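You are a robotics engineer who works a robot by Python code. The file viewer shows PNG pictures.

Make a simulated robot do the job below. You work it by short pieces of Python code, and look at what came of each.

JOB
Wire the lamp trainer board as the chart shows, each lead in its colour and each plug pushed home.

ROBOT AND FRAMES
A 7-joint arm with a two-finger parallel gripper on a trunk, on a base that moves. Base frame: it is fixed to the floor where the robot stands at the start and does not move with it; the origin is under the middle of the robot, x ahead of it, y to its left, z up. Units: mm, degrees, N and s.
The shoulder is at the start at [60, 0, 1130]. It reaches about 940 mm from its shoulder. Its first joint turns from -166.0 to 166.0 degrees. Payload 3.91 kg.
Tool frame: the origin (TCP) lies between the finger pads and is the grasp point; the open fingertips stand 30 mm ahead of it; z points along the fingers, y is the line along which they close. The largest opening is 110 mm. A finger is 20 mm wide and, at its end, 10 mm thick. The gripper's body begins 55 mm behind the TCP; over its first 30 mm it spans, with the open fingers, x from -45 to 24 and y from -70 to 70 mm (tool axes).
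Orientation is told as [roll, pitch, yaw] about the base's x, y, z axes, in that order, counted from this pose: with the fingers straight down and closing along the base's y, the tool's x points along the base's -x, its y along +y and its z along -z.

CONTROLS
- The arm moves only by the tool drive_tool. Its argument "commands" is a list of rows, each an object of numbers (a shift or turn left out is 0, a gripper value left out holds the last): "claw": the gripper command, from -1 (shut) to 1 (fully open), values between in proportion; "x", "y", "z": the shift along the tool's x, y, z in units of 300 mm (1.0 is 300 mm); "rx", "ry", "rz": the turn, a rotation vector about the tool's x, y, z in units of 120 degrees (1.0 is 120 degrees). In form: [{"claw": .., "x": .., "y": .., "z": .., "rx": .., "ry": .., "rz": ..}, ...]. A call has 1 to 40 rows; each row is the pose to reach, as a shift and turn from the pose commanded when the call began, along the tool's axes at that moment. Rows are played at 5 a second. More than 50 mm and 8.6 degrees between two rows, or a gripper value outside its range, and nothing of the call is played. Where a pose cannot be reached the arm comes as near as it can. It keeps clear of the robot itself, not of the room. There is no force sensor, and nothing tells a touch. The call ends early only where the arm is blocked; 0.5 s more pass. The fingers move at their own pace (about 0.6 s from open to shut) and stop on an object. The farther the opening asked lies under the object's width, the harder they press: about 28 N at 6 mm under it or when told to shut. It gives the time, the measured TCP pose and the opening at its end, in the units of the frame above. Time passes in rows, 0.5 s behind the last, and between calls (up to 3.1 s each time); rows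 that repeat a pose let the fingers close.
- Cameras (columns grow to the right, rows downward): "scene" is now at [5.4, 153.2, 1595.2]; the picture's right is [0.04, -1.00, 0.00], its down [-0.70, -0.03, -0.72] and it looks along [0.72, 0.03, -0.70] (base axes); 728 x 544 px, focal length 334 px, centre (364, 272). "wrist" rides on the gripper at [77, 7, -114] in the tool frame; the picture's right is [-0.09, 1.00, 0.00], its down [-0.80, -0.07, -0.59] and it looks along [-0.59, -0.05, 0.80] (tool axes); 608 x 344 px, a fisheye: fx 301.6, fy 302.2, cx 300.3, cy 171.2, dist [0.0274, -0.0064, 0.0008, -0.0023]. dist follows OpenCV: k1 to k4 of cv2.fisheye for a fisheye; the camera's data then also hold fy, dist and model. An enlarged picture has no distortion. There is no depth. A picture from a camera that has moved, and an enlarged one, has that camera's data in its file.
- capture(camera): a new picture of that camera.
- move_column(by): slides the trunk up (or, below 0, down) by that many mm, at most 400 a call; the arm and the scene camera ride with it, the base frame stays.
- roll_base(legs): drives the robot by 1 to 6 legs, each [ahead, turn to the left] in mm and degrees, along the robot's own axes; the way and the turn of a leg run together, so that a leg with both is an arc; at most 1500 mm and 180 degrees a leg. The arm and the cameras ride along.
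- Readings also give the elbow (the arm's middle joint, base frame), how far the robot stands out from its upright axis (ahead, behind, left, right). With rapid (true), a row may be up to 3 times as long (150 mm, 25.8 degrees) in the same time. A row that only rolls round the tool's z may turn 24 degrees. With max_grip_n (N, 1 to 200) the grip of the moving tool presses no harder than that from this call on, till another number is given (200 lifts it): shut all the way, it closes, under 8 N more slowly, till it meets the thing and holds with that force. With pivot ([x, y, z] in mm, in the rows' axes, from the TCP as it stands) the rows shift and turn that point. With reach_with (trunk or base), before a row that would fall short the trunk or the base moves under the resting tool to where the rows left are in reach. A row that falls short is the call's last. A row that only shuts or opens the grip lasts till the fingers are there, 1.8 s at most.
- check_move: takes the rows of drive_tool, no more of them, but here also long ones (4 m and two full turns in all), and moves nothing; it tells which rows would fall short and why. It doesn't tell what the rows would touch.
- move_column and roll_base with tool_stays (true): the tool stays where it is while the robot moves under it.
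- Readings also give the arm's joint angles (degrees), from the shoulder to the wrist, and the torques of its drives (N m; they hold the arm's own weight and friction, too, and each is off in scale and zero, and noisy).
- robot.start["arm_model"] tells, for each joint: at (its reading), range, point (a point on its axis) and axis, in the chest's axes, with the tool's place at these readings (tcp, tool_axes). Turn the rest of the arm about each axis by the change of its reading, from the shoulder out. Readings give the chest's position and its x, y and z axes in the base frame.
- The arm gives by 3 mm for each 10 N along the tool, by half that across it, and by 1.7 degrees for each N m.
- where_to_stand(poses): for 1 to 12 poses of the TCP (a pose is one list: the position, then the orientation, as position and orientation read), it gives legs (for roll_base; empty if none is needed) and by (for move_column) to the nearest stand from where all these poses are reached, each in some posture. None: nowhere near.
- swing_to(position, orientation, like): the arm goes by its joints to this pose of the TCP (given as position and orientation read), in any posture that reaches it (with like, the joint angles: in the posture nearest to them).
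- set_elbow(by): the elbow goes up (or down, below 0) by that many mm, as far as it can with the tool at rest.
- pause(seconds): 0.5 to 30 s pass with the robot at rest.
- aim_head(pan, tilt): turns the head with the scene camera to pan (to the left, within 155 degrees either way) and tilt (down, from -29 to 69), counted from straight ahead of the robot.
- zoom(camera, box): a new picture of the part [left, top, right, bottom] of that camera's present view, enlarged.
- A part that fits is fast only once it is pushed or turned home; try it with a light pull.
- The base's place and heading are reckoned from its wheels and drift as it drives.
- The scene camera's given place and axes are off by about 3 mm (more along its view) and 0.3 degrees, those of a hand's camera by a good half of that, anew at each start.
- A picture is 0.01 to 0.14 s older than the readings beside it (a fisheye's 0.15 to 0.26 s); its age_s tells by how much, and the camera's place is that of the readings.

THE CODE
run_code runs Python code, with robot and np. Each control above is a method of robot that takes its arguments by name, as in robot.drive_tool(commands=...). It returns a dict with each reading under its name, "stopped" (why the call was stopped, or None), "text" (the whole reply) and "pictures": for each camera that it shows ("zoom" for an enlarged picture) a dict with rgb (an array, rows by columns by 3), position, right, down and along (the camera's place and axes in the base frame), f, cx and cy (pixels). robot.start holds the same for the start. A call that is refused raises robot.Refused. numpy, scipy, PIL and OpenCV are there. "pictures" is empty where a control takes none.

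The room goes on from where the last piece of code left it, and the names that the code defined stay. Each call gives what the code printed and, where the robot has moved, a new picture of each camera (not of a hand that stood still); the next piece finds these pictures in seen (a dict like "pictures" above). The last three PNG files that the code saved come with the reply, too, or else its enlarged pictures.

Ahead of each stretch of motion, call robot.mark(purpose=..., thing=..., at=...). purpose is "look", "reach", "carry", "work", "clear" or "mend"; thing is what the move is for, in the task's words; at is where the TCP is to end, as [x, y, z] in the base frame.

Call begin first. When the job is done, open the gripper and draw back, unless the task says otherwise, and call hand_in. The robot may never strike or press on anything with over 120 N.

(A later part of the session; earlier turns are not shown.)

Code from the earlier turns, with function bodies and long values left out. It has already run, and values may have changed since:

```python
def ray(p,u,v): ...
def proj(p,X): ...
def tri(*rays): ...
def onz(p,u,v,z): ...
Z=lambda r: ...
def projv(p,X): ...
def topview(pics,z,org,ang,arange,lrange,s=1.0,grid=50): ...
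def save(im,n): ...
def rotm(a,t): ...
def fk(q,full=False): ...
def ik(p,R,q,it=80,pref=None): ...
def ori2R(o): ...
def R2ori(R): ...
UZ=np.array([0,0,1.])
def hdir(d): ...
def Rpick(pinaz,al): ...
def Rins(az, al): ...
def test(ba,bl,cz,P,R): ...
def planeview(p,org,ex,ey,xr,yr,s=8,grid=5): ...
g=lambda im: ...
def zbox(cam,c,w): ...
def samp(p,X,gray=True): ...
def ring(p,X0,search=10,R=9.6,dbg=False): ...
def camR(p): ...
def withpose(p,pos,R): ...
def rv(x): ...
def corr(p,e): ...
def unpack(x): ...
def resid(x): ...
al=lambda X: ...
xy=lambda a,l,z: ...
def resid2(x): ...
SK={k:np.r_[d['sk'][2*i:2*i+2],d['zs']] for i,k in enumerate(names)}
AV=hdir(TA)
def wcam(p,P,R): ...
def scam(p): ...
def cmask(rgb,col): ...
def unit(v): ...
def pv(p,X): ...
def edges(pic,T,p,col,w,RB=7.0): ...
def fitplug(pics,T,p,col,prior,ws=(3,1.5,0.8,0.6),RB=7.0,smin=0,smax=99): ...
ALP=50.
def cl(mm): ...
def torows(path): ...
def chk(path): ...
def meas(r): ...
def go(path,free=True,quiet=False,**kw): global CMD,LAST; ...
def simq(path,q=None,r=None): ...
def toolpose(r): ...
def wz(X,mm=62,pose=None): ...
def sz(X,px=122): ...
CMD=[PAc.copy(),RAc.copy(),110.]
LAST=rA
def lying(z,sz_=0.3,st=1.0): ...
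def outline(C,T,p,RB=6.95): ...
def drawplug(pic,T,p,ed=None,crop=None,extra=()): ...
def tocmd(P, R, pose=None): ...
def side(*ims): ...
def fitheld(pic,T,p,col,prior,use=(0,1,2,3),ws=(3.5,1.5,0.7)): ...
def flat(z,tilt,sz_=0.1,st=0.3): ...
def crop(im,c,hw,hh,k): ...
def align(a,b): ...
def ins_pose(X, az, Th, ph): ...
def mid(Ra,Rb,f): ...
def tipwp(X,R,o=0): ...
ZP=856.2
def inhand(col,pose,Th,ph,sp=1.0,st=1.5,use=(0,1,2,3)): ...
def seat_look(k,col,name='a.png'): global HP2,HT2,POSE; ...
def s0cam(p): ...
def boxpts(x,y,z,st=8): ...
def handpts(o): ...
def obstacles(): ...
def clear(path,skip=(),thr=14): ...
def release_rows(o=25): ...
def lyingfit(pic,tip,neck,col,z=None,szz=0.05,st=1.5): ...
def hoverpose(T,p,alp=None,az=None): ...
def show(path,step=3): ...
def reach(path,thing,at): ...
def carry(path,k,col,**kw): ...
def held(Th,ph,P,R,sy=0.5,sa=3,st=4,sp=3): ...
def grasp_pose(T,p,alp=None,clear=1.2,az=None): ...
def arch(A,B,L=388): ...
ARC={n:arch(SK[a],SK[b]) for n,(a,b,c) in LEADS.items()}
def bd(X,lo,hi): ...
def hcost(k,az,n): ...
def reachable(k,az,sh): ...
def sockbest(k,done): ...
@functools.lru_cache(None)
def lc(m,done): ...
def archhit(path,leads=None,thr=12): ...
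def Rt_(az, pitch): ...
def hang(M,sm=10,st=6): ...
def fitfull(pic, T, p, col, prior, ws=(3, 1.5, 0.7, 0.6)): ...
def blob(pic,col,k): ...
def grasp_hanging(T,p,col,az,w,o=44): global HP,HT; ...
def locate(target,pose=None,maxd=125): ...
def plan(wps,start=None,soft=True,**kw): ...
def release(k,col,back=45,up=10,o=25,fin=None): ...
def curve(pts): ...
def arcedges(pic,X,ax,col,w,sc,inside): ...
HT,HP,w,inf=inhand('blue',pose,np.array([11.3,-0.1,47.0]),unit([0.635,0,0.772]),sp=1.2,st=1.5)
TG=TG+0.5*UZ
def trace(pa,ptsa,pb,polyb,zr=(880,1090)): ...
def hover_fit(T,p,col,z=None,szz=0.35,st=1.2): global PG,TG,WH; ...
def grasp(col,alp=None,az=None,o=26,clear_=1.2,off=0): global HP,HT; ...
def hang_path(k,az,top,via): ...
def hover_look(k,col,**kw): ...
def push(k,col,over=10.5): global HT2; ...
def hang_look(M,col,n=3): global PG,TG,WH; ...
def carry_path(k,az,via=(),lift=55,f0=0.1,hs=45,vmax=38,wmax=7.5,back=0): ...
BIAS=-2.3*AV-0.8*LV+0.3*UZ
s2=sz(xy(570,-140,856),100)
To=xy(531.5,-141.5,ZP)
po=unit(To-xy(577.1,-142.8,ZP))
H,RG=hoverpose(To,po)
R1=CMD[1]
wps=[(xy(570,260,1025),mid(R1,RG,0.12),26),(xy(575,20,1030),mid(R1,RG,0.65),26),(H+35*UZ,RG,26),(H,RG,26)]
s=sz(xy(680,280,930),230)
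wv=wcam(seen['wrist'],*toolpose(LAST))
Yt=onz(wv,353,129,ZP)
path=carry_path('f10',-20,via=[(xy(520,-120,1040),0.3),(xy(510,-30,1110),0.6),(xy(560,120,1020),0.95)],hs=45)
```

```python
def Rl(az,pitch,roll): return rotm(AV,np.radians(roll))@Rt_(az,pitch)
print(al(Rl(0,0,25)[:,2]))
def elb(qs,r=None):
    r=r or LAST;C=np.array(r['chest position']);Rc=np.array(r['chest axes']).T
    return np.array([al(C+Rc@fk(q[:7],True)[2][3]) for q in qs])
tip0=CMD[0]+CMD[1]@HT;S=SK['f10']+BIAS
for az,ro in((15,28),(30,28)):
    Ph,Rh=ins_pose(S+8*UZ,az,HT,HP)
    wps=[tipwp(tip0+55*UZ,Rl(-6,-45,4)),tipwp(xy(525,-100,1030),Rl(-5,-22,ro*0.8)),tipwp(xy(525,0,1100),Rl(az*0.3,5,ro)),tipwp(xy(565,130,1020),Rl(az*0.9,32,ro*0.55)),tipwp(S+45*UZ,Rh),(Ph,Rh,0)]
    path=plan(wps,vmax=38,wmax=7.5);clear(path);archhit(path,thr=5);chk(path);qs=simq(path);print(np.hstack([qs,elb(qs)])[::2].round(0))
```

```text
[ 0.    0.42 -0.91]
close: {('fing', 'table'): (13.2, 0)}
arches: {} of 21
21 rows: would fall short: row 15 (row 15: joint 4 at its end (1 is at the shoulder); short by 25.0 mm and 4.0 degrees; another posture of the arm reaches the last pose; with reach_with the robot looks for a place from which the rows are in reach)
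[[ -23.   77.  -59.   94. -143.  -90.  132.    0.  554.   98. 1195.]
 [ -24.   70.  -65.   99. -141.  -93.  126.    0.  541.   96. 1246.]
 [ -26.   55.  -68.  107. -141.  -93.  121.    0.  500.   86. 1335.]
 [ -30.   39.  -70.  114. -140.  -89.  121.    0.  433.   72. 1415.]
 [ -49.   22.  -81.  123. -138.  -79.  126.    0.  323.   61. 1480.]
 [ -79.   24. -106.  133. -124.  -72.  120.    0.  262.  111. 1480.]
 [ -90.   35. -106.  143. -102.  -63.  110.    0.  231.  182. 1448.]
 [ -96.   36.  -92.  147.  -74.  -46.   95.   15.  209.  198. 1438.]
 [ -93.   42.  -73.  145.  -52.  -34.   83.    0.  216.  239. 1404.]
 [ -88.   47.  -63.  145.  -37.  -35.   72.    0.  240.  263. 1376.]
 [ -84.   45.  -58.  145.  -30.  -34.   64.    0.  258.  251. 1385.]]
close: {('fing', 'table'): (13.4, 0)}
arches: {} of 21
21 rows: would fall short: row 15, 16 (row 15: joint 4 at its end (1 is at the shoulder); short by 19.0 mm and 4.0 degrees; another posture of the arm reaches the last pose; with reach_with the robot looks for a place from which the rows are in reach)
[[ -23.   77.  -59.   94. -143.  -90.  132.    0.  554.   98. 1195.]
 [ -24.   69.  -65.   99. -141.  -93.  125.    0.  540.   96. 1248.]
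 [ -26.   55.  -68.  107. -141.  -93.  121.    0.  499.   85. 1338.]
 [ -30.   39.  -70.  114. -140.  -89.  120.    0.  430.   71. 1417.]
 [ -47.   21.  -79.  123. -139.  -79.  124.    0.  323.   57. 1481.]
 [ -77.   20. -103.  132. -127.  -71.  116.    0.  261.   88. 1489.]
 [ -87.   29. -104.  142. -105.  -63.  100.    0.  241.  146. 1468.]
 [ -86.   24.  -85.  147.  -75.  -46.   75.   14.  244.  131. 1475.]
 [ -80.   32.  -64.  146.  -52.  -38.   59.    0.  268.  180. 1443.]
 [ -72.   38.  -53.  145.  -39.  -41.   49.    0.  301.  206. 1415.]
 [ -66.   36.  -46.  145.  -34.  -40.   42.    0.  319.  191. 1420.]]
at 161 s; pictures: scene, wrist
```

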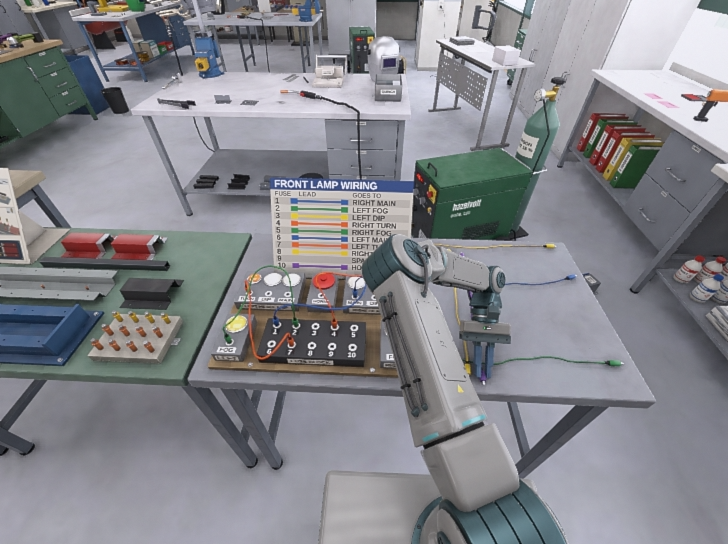

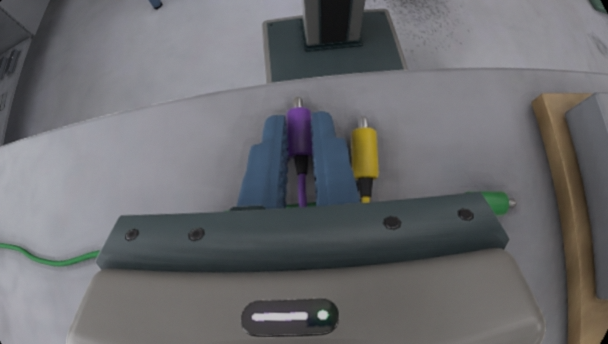

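```python
for az,ro in((0,24),(-10,24)):
    Ph,Rh=ins_pose(S+8*UZ,az,HT,HP)
    wps=[tipwp(tip0+55*UZ,Rl(-6,-45,4)),tipwp(xy(535,-90,1040),Rl(-5,-22,ro*0.8)),tipwp(xy(560,40,1110),Rl(0,3,ro)),tipwp(xy(595,160,1020),Rl(az*0.9,27,ro*0.5)),tipwp(S+45*UZ,Rh),(Ph,Rh,0)]
    path=plan(wps,vmax=38,wmax=7.5);clear(path);archhit(path,thr=5);chk(path);qs=simq(path);print(np.hstack([qs,elb(qs)])[::2].round(0))
    if az==0:path0=path
```

```text
close: {('fing', 'table'): (13.1, 0)}
arches: {} of 21
21 rows: every row is in reach
[[ -23.   77.  -59.   94. -143.  -90.  132.    0.  554.   98. 1195.]
 [ -25.   70.  -65.   99. -141.  -93.  126.    0.  541.   98. 1245.]
 [ -28.   57.  -69.  106. -141.  -93.  123.    0.  501.   97. 1327.]
 [ -34.   42.  -73.  111. -140.  -91.  125.    0.  434.   92. 1406.]
 [ -51.   30.  -81.  117. -136.  -84.  133.    0.  348.  101. 1457.]
 [ -76.   28.  -97.  124. -127.  -74.  136.    0.  276.  133. 1468.]
 [ -89.   38. -100.  130. -111.  -63.  136.    0.  236.  204. 1432.]
 [ -96.   42.  -91.  136.  -94.  -43.  133.    0.  204.  233. 1410.]
 [ -99.   45.  -74.  141.  -63.  -22.  111.    0.  190.  252. 1391.]
 [ -95.   52.  -66.  141.  -42.  -23.   97.    0.  200.  284. 1353.]
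 [ -93.   50.  -62.  141.  -34.  -22.   88.    0.  214.  278. 1360.]]
close: {('fing', 'table'): (13.4, 0)}
arches: {} of 21
21 rows: every row is in reach
[[ -23.   77.  -59.   94. -143.  -90.  132.    0.  554.   98. 1195.]
 [ -25.   70.  -66.   99. -141.  -93.  126.    0.  540.   98. 1247.]
 [ -28.   56.  -69.  106. -141.  -93.  123.    0.  500.   97. 1330.]
 [ -34.   41.  -73.  112. -139.  -90.  125.    0.  430.   93. 1409.]
 [ -52.   29.  -82.  117. -136.  -84.  133.    0.  344.  102. 1459.]
 [ -77.   29.  -98.  124. -126.  -74.  137.    0.  273.  141. 1465.]
 [ -90.   42. -101.  130. -110.  -64.  141.    0.  233.  222. 1417.]
 [ -98.   50.  -93.  135.  -96.  -47.  147.    0.  192.  267. 1374.]
 [-102.   51.  -76.  138.  -82.  -21.  143.    0.  169.  274. 1363.]
 [ -97.   52.  -65.  138.  -54.  -14.  119.    0.  192.  284. 1352.]
 [ -94.   51.  -61.  138.  -42.  -12.  107.    0.  204.  281. 1357.]]
at 161 s; pictures: scene, wrist
```

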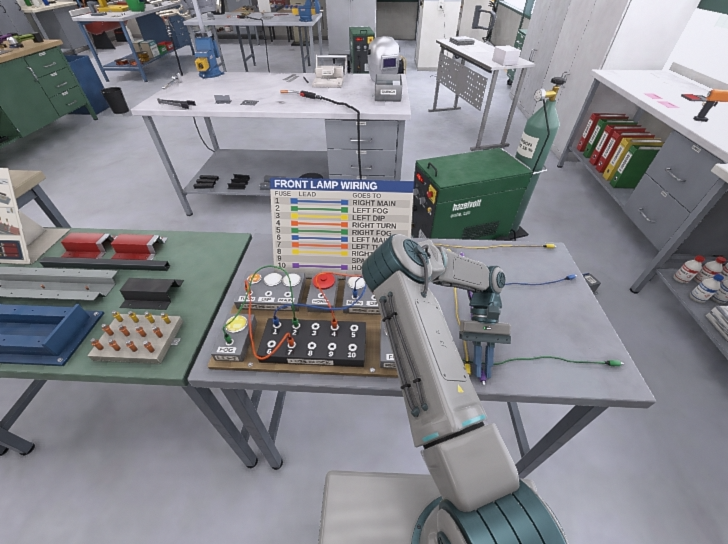

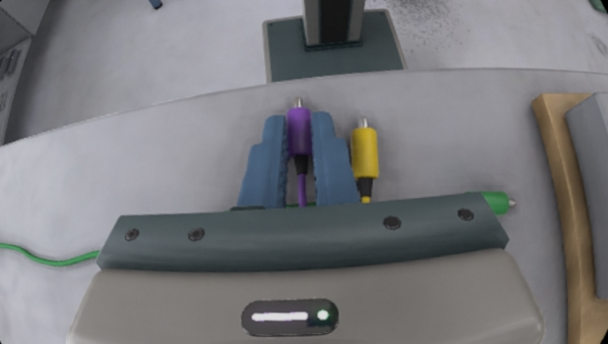

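```python
carry(path0,'f10','purple');print(al(np.array(LAST['elbow'])))
```

```text
t 165.3 at [570.06 174.71 949.2 ] err [ 0.7   0.63 -1.98] rot [-0.02  0.14 -0.01] open 12.7 q [-96.0, 56.5, -67.2, 141.1, -44.7, -27.0, 102.4] chest z 1129.3
rings [('f10', 9.52, 60), ('f9', 9.51, 60), ('f8', 9.52, 60), ('rfog', 9.44, 60), ('f3', 9.52, 60)] fix [3.03 0.91 0.88] [0.06 0.28 0.01] rms 0.53
in hand [11.98 -0.08 47.  ] [0.64 0.   0.77] moved [ 0.06  0.1  -0.1 ] [-0.02, 0.06, -0.58, -0.17] [11, 11, 4, 6]
tip - socket [0.99 0.87 7.09] tilt [-1.14  0.07]
[ 193.81  302.07 1326.8 ]
at 165 s; pictures: scene, wrist, a.png
```

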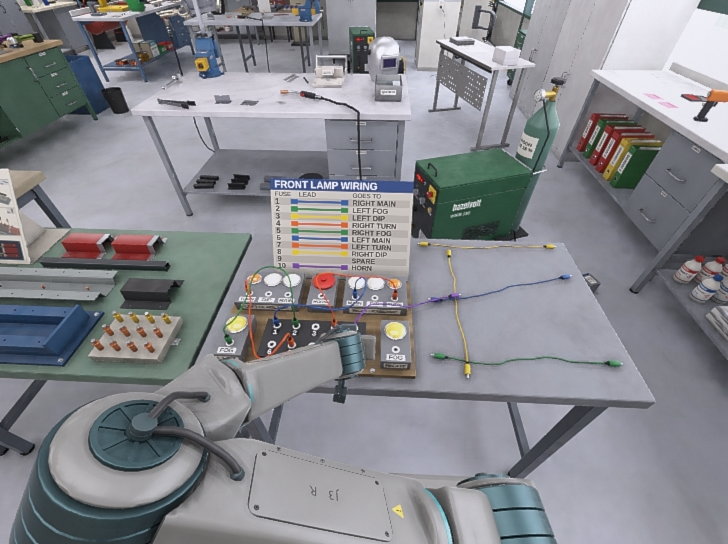

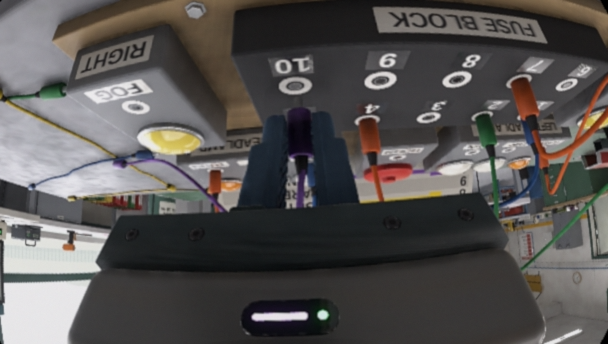

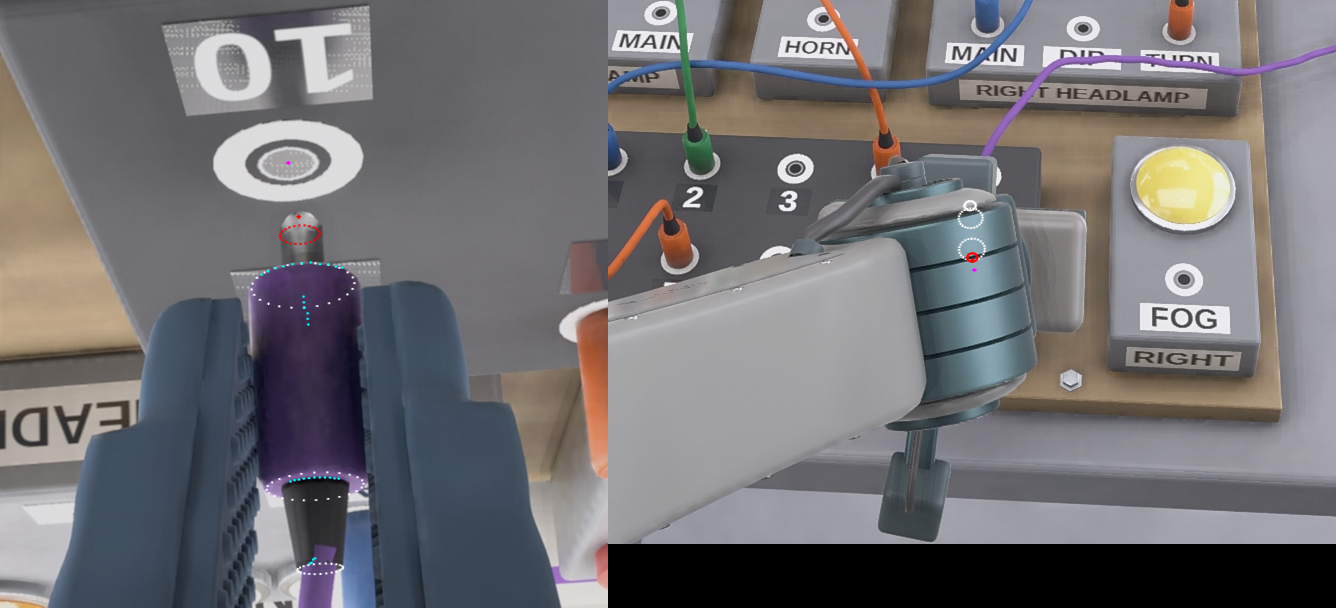

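```python
push('f10','purple',11)
s=sz(xy(790,-80,856),90);save(s['rgb'],'b.png')
```

```text
t 167.1 at [568.53 174.17 933.8 ] err [-0.58  0.79 11.09] rot [ 0.37 -1.5  -0.08] open 12.7 q [-96.0, 61.7, -65.8, 141.6, -38.4, -30.6, 101.0] chest z 1130.4
rings [('f9', 9.59, 60), ('f8', 9.59, 60), ('rfog', 9.5, 60), ('f3', 9.65, 60)] fix [ 1.99  0.07 -1.22] [ 0.1   0.09 -0.01] rms 1.25
in hand [11.2  -0.12 47.76] [0.63 0.   0.78] moved [-1.01 -0.07  1.31] [0.03, 0.03, -0.04, 0.1] [11, 11, 11, 10]
front face - socket [ 0.6  -0.35 -0.34] tilt [1.65 0.48] torques [1.52, -7.22, 2.71, 3.67, -1.14, -0.23, -0.1]
at 167 s; pictures: scene, wrist, a.png, b.png
```

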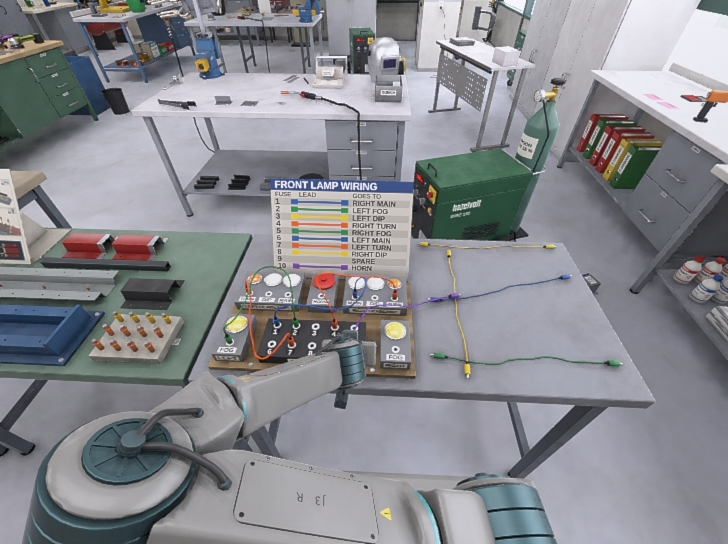

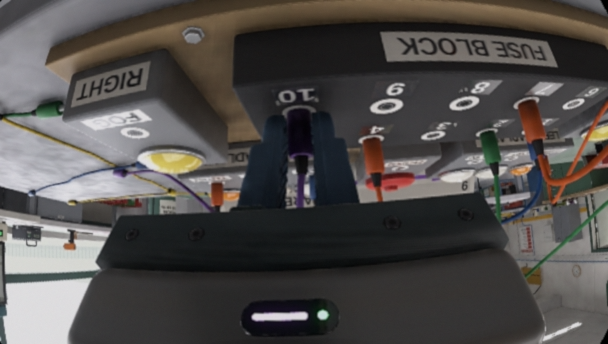

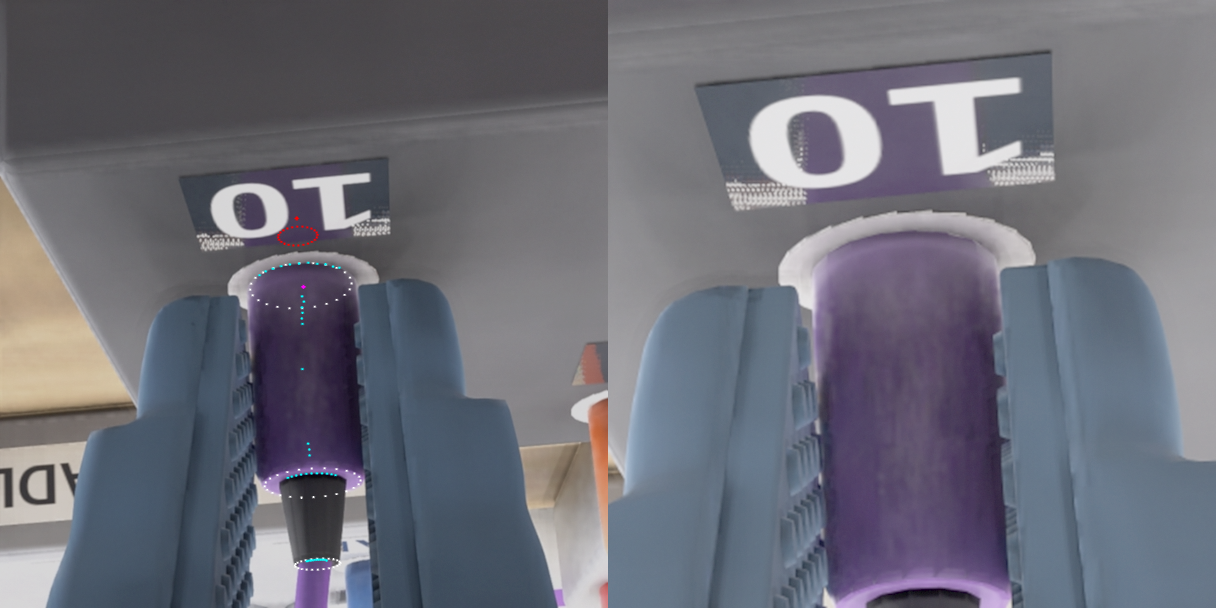

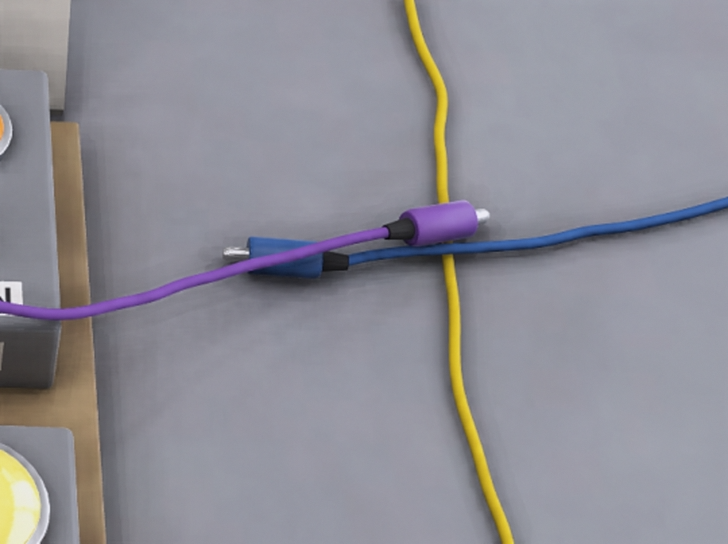

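```python
release('f10','purple')
s=sz(xy(795,-95,856),56);save(s['rgb'],'b.png')
pose=locate('f10');w=wz(xy(795,-95,858),110,pose);save(w['rgb'],'c.png')
```

```text
t 169.0 at [540.69 171.42 980.9 ] err [-0.1  -1.95  1.63] rot [-0.01 -0.2  -0.2 ] open 24.6 q [-103.1, 49.0, -71.4, 145.4, -46.4, -21.5, 101.4] chest z 1130.1
rings [('f9', 9.53, 60), ('f8', 9.53, 60), ('rfog', 9.45, 60), ('f3', 9.51, 60)] fix [ 3.06  2.1  -3.03] [0.23 0.16 0.09] rms 0.76
seated: face - socket [ 0.03 -0.17 -0.19] tilt [0.65 0.39] [0.04, 0.03, -0.07, 0.01]
rings [('f9', 9.53, 60), ('f8', 9.53, 60), ('rfog', 9.44, 60), ('f3', 9.51, 60)] fix [ 3.06  2.1  -3.03] [0.23 0.16 0.09] rms 0.76
at 169 s; pictures: scene, wrist, a.png, b.png, c.png
```

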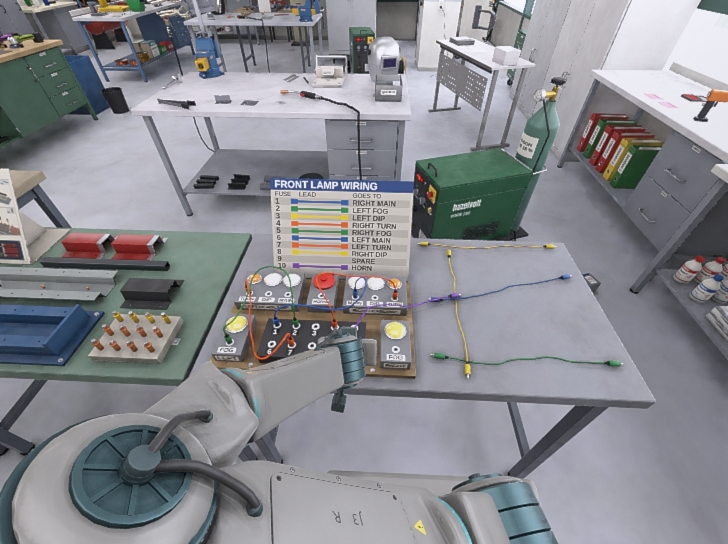

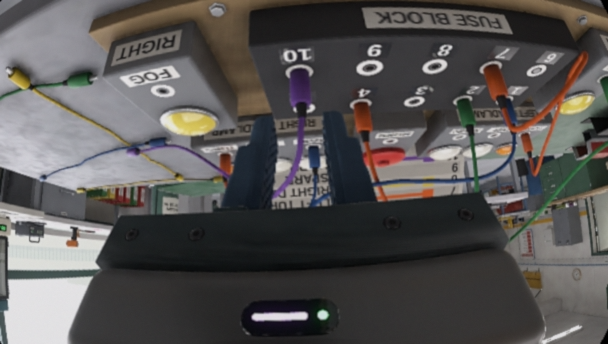

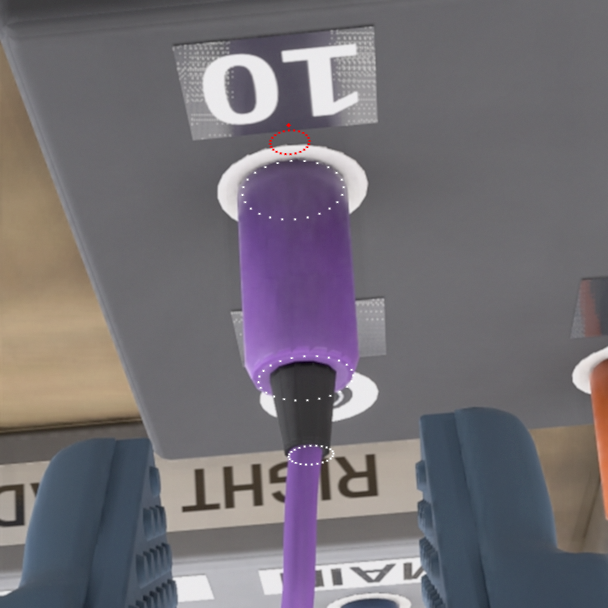

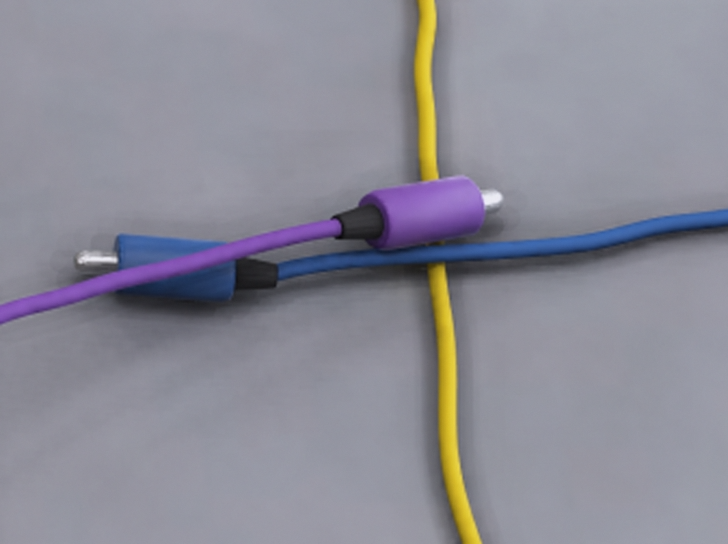

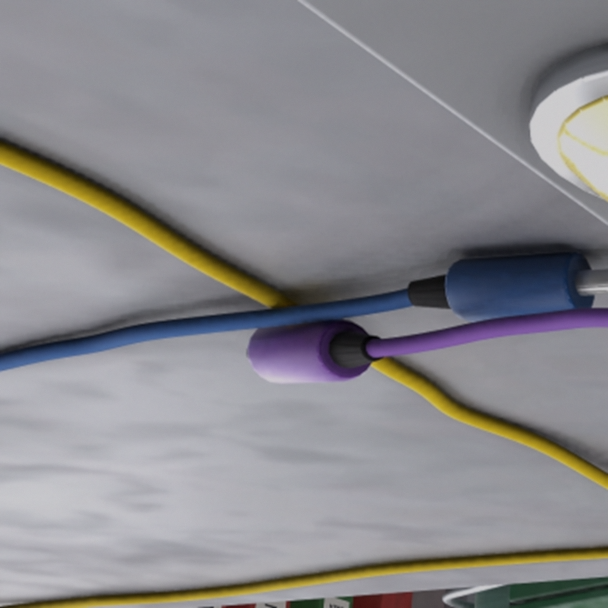

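```python
N_,e=tri(ray(s,336,228),ray(w,373,348));print('neck',al(N_),e)
C_,e=tri(ray(s,421,212),ray(w,305,352));print('centre',al(C_),e)
Nb,e=tri(ray(s,277,273),ray(w,409,293));print('blue neck',al(Nb),e)
Cb,e=tri(ray(s,176,268),ray(w,520,287));print('blue centre',al(Cb),e)
p=unit(C_-N_);T=C_+22.5*p;print(al(T),al(p))
T,p,inf=fitplug([s,w],T,p,'purple',lambda T,p:np.zeros(1),ws=(2.5,1.5,1));print(al(T),al(p),inf['n'],inf['inl'])
save(side(drawplug(s,T,p),drawplug(w,T,p)),'a.png')
for uv in((330,262),(385,258),(436,255),(490,250)):print('blue cable',al(onz(s,*uv,855.5)))
```

```text
neck [801.27 -88.97 864.14] [0.0, 0.0]
centre [ 809.83 -110.22  860.66] [0.4, 0.4]
blue neck [794.53 -76.73 855.14] [0.5, 0.5]
blue centre [795.84 -53.56 854.89] [0.3, 0.3]
[ 818.14 -130.85  857.28] [ 0.37 -0.92 -0.15]
[ 817.18 -130.33  858.87] [ 0.35 -0.93 -0.1 ] 128 97
blue cable [798.55 -88.78 855.5 ]
blue cable [ 800.38 -101.44  855.5 ]
blue cable [ 801.86 -113.16  855.5 ]
blue cable [ 803.99 -125.68  855.5 ]
at 169 s; pictures: a.png
```

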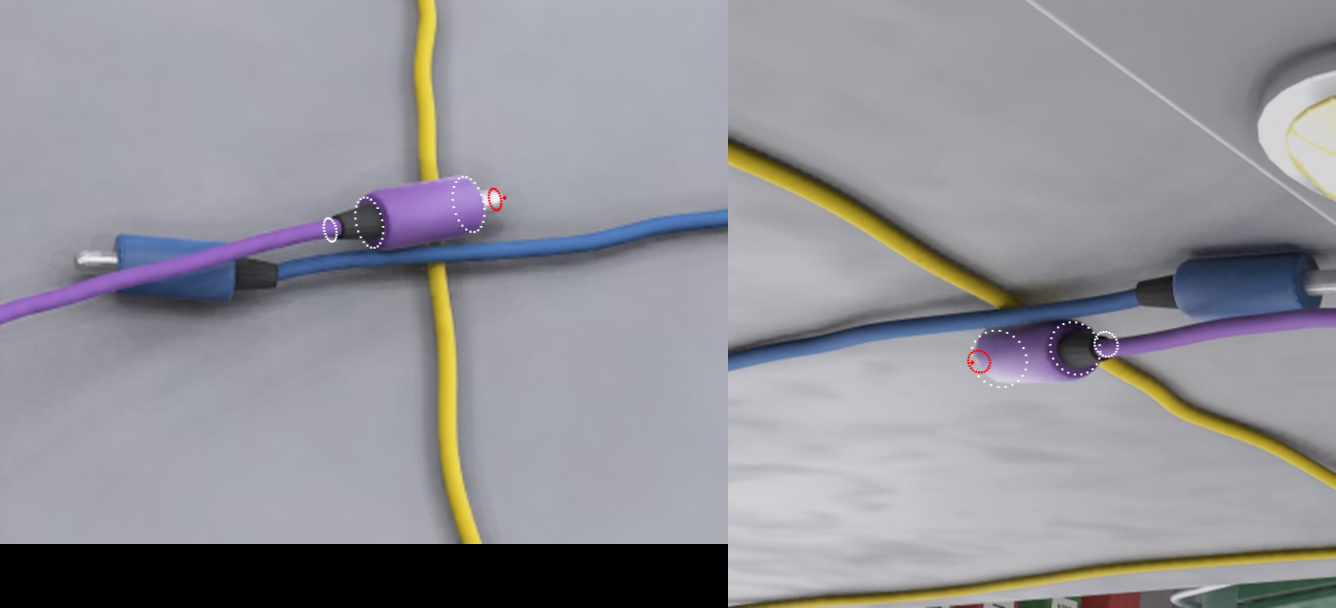

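```python
lib21=r'''
def grasp_pose(T,p,alp=None,clear=1.2,az=None):
    # hand slanted by alp against the plug's own axis; low pad corner (7-clear) under that axis
    alp=ALP if alp is None else alp
    az=np.degrees(np.arctan2(p[1],p[0])) if az is None else az
    tl=np.degrees(np.arcsin(p[2]));tl=tl if abs(tl)>3 else 0.
    R=Rpick(az,alp+tl);h=np.cos(np.radians(tl))*hdir(az)+np.sin(np.radians(tl))*UZ;n=np.cross(h,np.cross(UZ,hdir(az)))
    c=T-22.5*p-(4.3+20*(np.cos(np.radians(alp))-0.643))*h-(7-clear)*n
    return c-R@np.array([-10,0,30.]),R
'''
exec(lib21)
po=unit(xy(0.42,-0.9,-0.13));To=C_+22.5*po
G,RG=grasp_pose(To,po,clear=2.7);H=G+32*UZ-14*RG[:,2];R1=CMD[1];print(al(G+RG@[-10,0,30]))
wps=[(xy(570,140,1040),mid(R1,RG,0.15),26),(xy(720,-20,1030),mid(R1,RG,0.8),26),(H+35*UZ,RG,26),(H,RG,26)]
path=plan(wps);clear(path+[(G,RG,22)],thr=20);archhit(path);chk(path);qs=simq(path);print(np.hstack([qs,elb(qs)])[::2].round(0))
```

```text
[ 807.79 -105.85  856.95]
close: {('fing', 'table'): (7.8, 22)}
arches: {} of 22
22 rows: every row is in reach
[[-101.   44.  -70.  145.  -47.  -18.   95.    0.  178.  248. 1396.]
 [ -88.   19.  -59.  141.  -64.    3.   85.    0.  234.  119. 1482.]
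 [ -50.   13.  -24.  136.  -50.   14.   48.    0.  283.   55. 1494.]
 [ -33.   14.  -11.  131.  -39.   21.   19.    0.  310.   41. 1489.]
 [ -24.   17.   -5.  125.  -37.   28.   -1.    0.  336.   35. 1481.]
 [ -19.   21.   -3.  120.  -39.   34.  -17.    0.  362.   31. 1470.]
 [ -16.   26.   -2.  114.  -43.   39.  -31.    0.  389.   29. 1456.]
 [ -13.   30.   -2.  108.  -48.   43.  -44.    0.  417.   27. 1439.]
 [ -10.   40.   -3.   99.  -56.   43.  -55.    0.  466.   21. 1398.]
 [ -10.   47.   -5.   96.  -63.   42.  -57.    0.  497.   28. 1361.]
 [ -10.   50.   -6.   95.  -65.   40.  -54.    0.  508.   31. 1346.]]
at 169 s; pictures: scene, wrist
```

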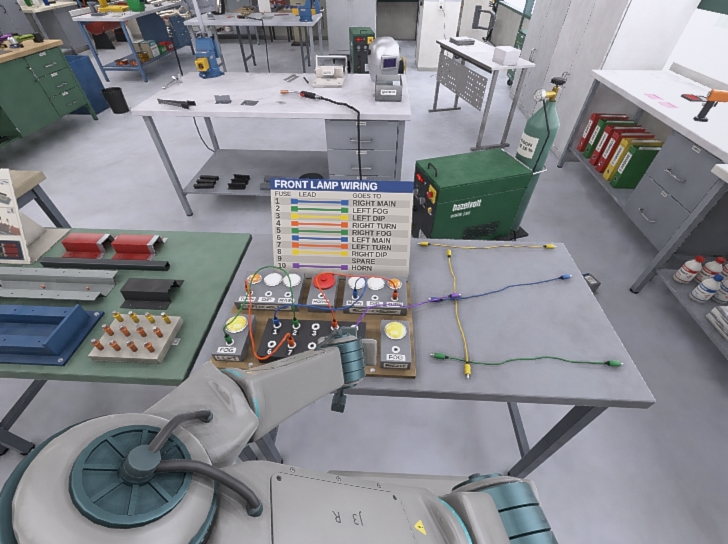

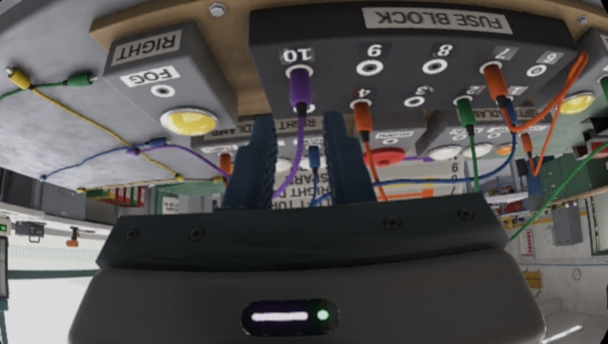

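```python
r=reach(path,'purple lead, second plug',G)
robot.capture(camera='wrist');w=wz(C_,66);WH=w
def tilted(z,tl,sz_=0.6,st=2.5): return lambda T,p:np.array([((T-22.5*p)[2]-z)/sz_,(np.degrees(np.arcsin(p[2]))-tl)/st])
T,p,inf=fitplug([w],To,po,'purple',tilted(860.5,-7.5,0.1,0.5),ws=(6,3,1.5,0.8))
T,p,inf=fitfull(w,T,p,'purple',tilted(860.5,-7.5),ws=(1.5,0.7,0.6));print(al(T),al(p),al(T-22.5*p),inf['res'],inf['n']);TG,PG=T,p
save(drawplug(w,T,p,inf['ed'][0]),'a.png')
```

```text
t 174.2 at [798.52 -86.   929.9 ] err [ 0.19 -0.43  1.77] rot [-0.05 -0.27 -0.02] open 24.6 q [-14.3, 50.4, -11.3, 95.8, -60.7, 37.3, -55.4] chest z 1130.3
[ 817.02 -131.72  857.31] [ 0.39 -0.91 -0.15] [ 808.21 -111.3   860.74] [-0.01, -0.03, -0.01, -0.0] [11, 11, 11, 58]
at 174 s; pictures: scene, wrist, a.png
```

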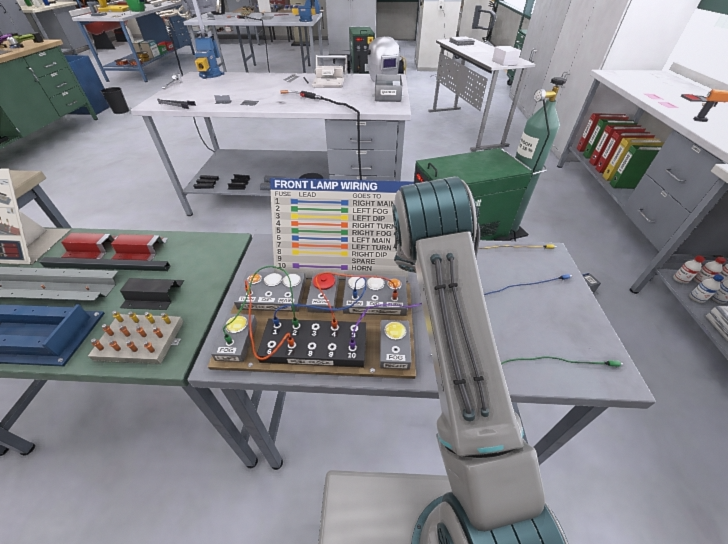

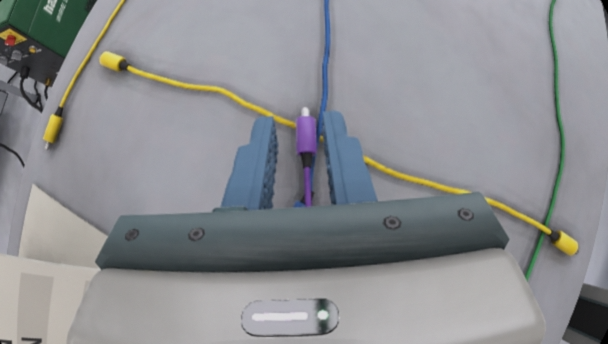

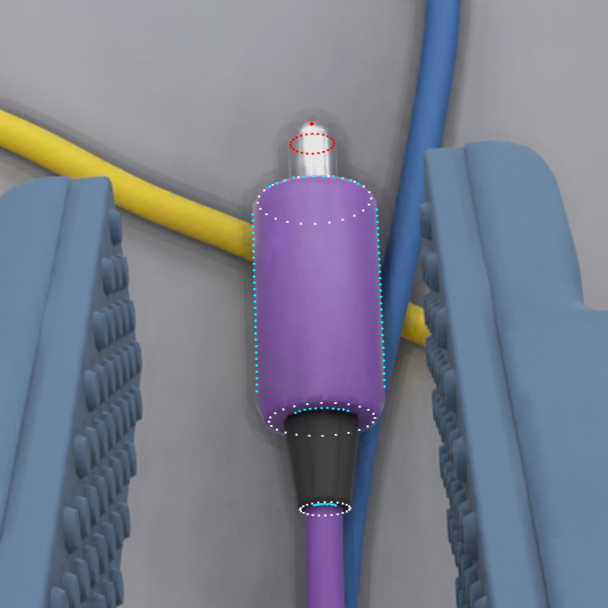

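```python
grasp('purple',o=24,clear_=2.7,off=-0.8*PG)
S=SK['horn']+BIAS;tip0=CMD[0]+CMD[1]@HT;Ph,Rh=ins_pose(S+8*UZ,0,HT,HP);R1=CMD[1]
wps=[tipwp(tip0+60*UZ,mid(R1,Rh,0.1)),tipwp(xy(760,0,1030),mid(R1,Rh,0.55)),tipwp(xy(745,190,1055),mid(R1,Rh,0.95)),tipwp(xy(752,295,1010),Rh),tipwp(xy(754,297,945),Rh),(Ph,Rh,0)]
path=plan(wps,vmax=38,wmax=7.5);clear(path);archhit(path,[1,2,4,7],thr=3);chk(path);qs=simq(path);print(np.hstack([qs,elb(qs)])[::3].round(0))
print(np.linalg.norm(np.array([p[0]+p[1]@(HT-45*HP) for p in path])-SK['f10']-36*UZ,axis=1).max())
```

```text
t 175.9 at [801.56 -96.66 884.4 ] err [ 0.6  -2.14 -0.78] rot [ 0.21 -0.16 -0.11] open 12.8 q [-12.7, 55.9, -11.0, 92.6, -59.8, 35.6, -53.9] chest z 1130.3
in hand [11.54 -0.14 47.28] [0.64 0.   0.77] moved [ 1.02 -0.04 -0.49] [0.02, -0.04, 0.03, 0.15] [11, 11, 11, 19]
close: {}
arches: {(2, 'body'): (22, 26), (4, 'fing'): (23, 26), (4, 'body'): (25, 26)} of 27
27 rows: every row is in reach
[[ -11.   54.  -10.   93.  -59.   37.  -55.    0.  522.   37. 1323.]
 [  -5.   44.   -3.   93.  -47.   40.  -54.    0.  488.    0. 1378.]
 [  -3.   35.    0.   97.  -36.   40.  -44.    0.  444.   -7. 1422.]
 [  -7.   27.    1.  103.  -27.   36.  -29.    0.  402.    2. 1452.]
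 [ -14.   22.   -1.  108.  -22.   29.   -8.    0.  372.   18. 1468.]
 [ -28.   20.   -9.  111.  -26.   21.   24.    0.  347.   50. 1474.]
 [ -48.   25.  -21.  108.  -36.   18.   59.    0.  336.  112. 1459.]
 [ -57.   38.  -26.  102.  -41.   15.   79.    0.  350.  188. 1408.]
 [ -62.   48.  -35.  105.  -42.    3.   86.    0.  355.  234. 1362.]]
342.876766917814
at 176 s; pictures: scene, wrist, a.png
```

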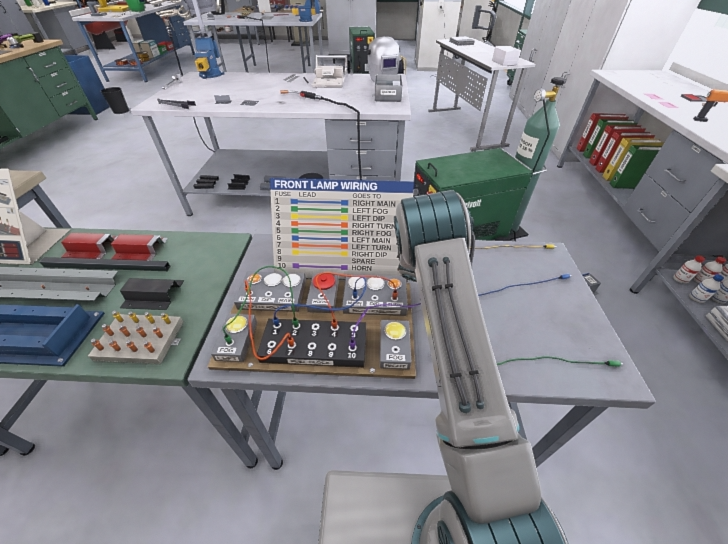

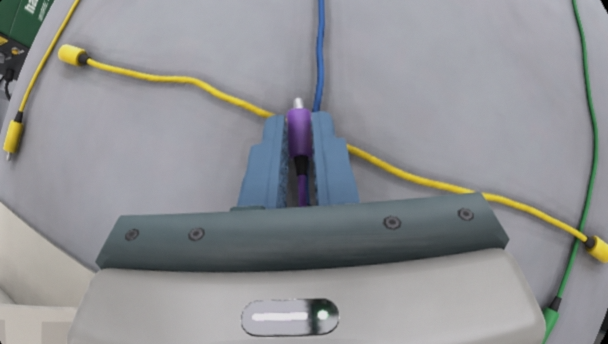

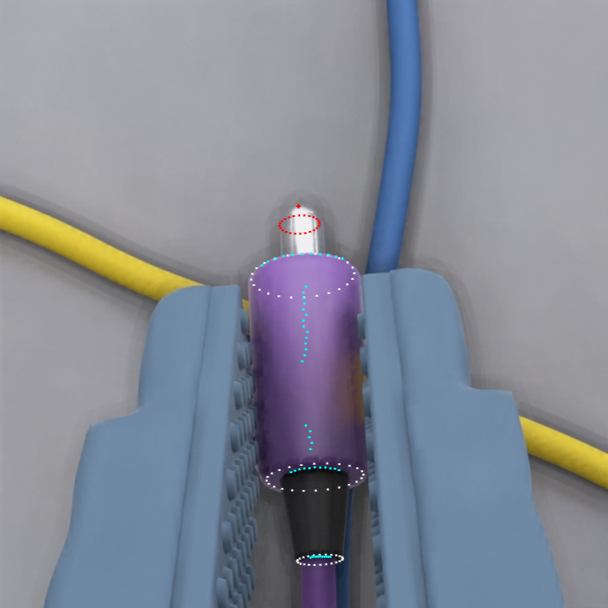

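```python
robot.mark(purpose='carry',thing='purple lead to HORN',at=Ph.round().tolist())
r=go(plan([wps[0]],vend=30,soft=False))
w=wz(CMD[0]+CMD[1]@(HT-14*HP),120);save(w['rgb'],'a.png')
```

```text
t 177.4 at [805.51 -96.83 948.  ] err [ 1.37  0.12 -0.52] rot [-0.   0.   0.3] open 12.7 q [-7.8, 47.7, -6.5, 92.8, -51.0, 38.2, -56.5] chest z 1130.3
at 178 s; pictures: scene, wrist, a.png
```

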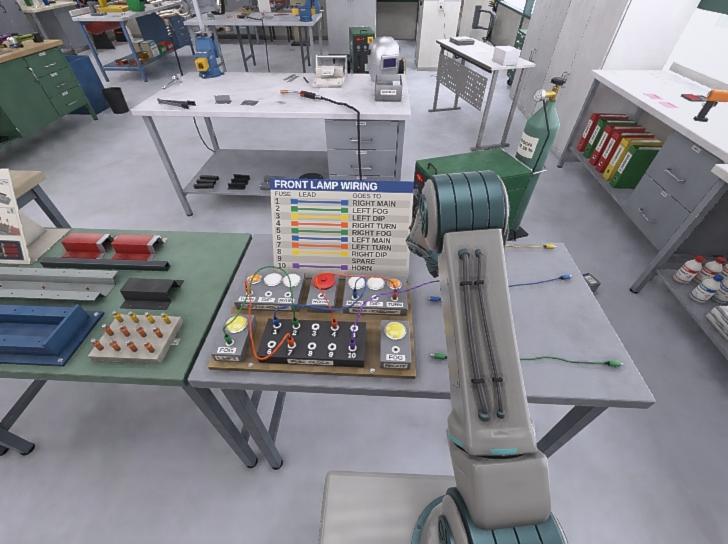

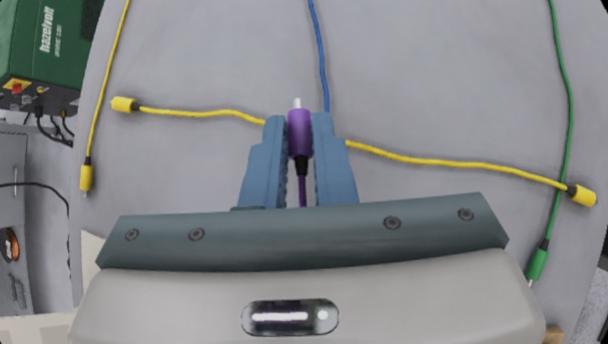

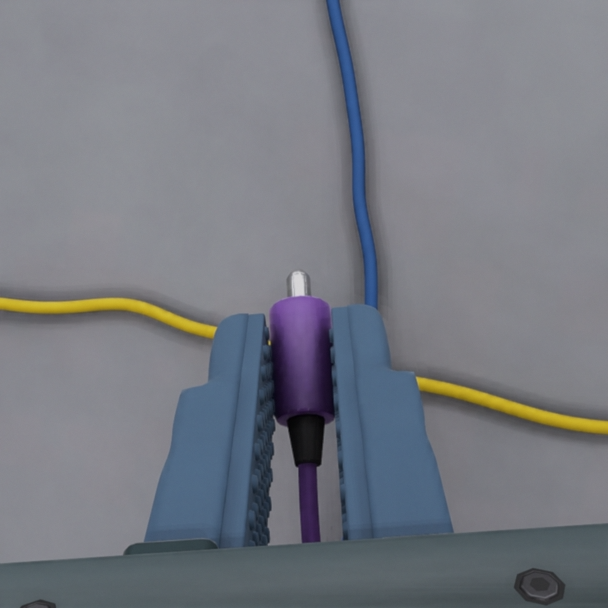

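```python
path=plan(wps[1:3]+[tipwp(xy(752,303,1010),Rh),tipwp(xy(754,303,942),Rh),(Ph,Rh,0)],vmax=36,wmax=7.5);clear(path)
carry(path,'horn','purple')
```

```text
close: {}
t 183.1 at [733.72 276.78 949.2 ] err [ 1.36  2.64 -1.5 ] rot [ 0.18  0.06 -0.18] open 12.7 q [-63.4, 49.3, -36.7, 105.4, -23.0, 1.2, 68.8] chest z 1130.3
rings [('horn', 9.47, 60), ('lmain', 9.45, 60)] fix [ 1.65 -0.47 -0.23] [ 0.02  0.22 -0.06] rms 0.43
in hand [11.61 -0.1  47.13] [ 0.64 -0.    0.77] moved [ 0.07  0.04 -0.15] [-0.0, -0.05, 0.45, None] [11, 6, 10, 0]
tip - socket [0.36 1.48 6.54] tilt [-0.27  0.17]
at 183 s; pictures: scene, wrist, a.png
```

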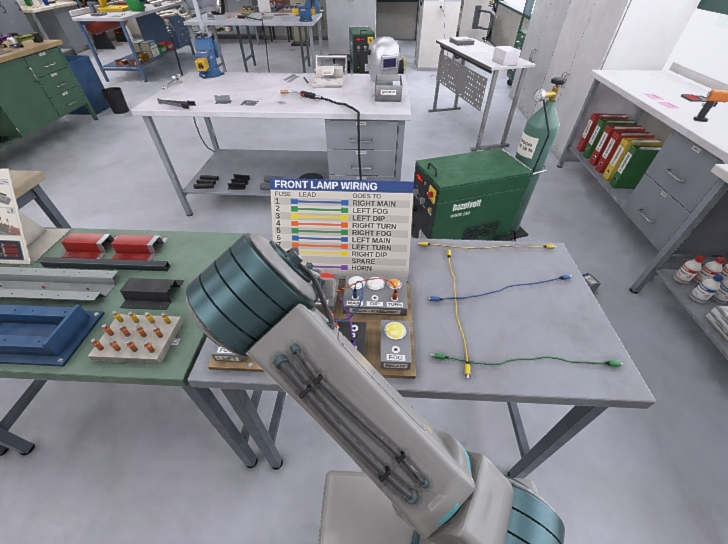

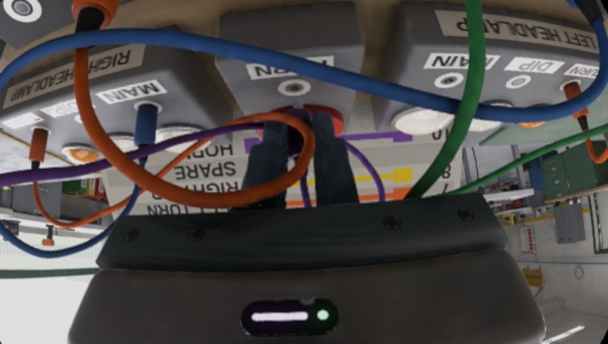

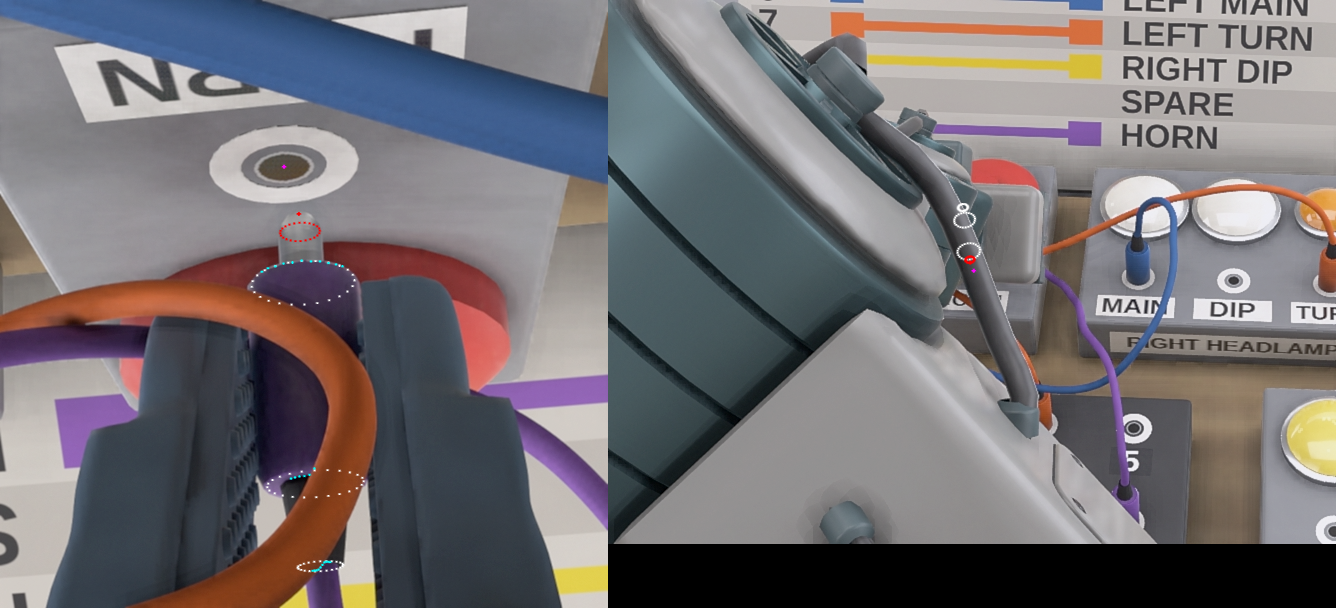

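```python
push('horn','purple',11)
```

```text
t 185.0 at [731.75 274.47 932.5 ] err [-1.19  1.04  9.57] rot [ 0.2  -1.06 -0.06] open 12.7 q [-64.7, 52.6, -38.6, 105.6, -21.4, -1.9, 69.6] chest z 1130.6
rings [] fix [0. 0. 0.] [0. 0. 0.] rms 0.0
in hand [10.92 -0.1  47.69] [ 0.63 -0.    0.78] moved [-0.92 -0.03  1.12] [0.05, -0.04, None, None] [10, 9, 0, 0]
front face - socket [-1.77 -0.32  0.09] tilt [2.39 0.21] torques [1.3, -6.78, 0.81, 1.48, -0.02, 1.36, -0.16]
at 185 s; pictures: scene, wrist, a.png
```

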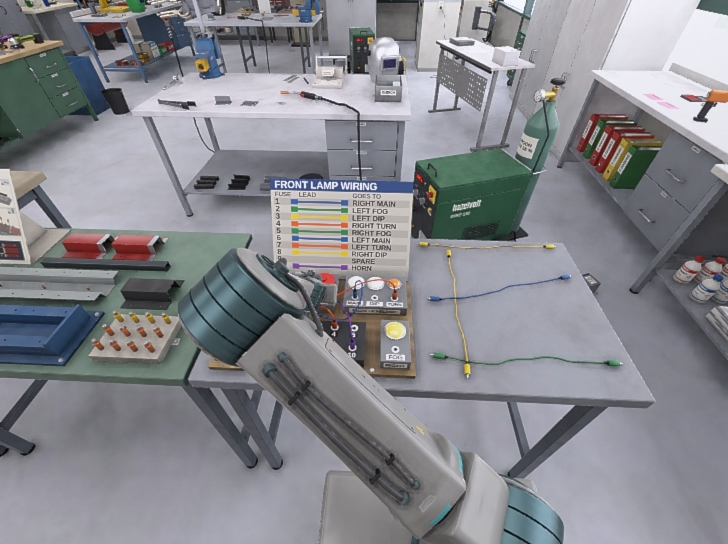

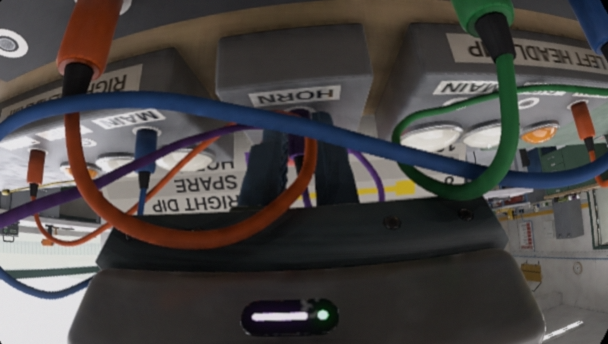

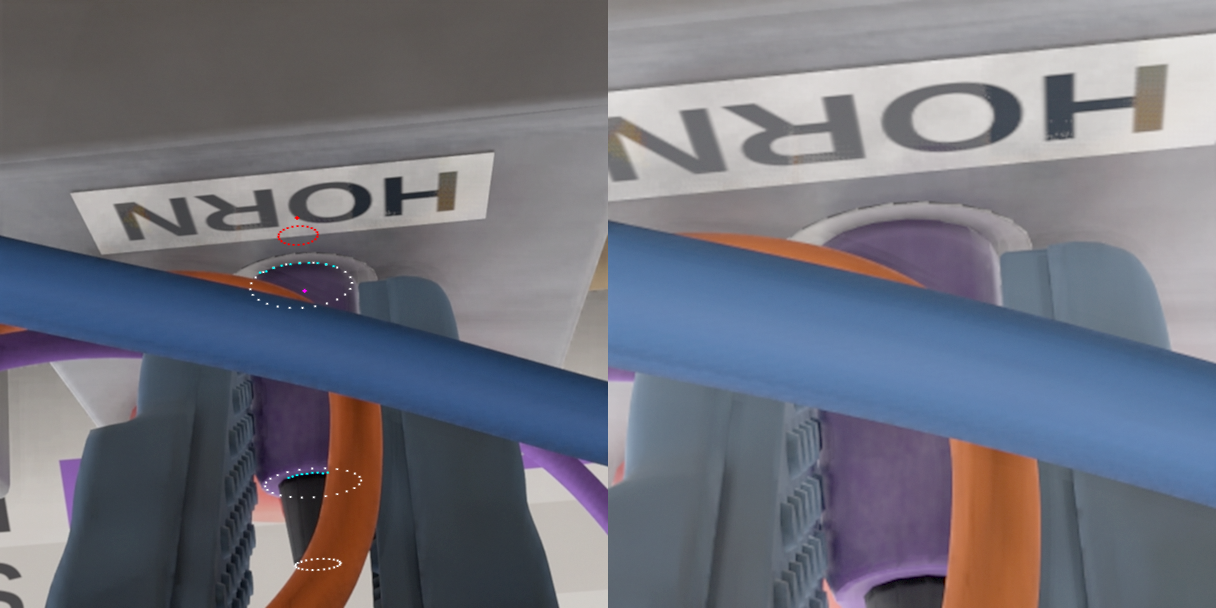

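```python
release('horn','purple',back=45,up=30)
s=sz(xy(795,-70,856),90);save(s['rgb'],'b.png')
```

```text
t 187.1 at [703.64 273.36 997.6 ] err [-0.36 -0.08  0.15] rot [ 0.05  0.14 -0.09] open 24.7 q [-67.9, 41.4, -39.1, 110.5, -22.7, 4.8, 66.4] chest z 1130.3
rings [('lmain', 9.54, 47)] fix [0.63 0.93 0.13] [ 0.02 -0.03 -0.  ] rms 0.17
seated: face - socket [-0.06 -0.32 -0.69] tilt [0.34 0.55] [0.75, 0.01, -0.0, -0.03]
at 187 s; pictures: scene, wrist, a.png, b.png
```

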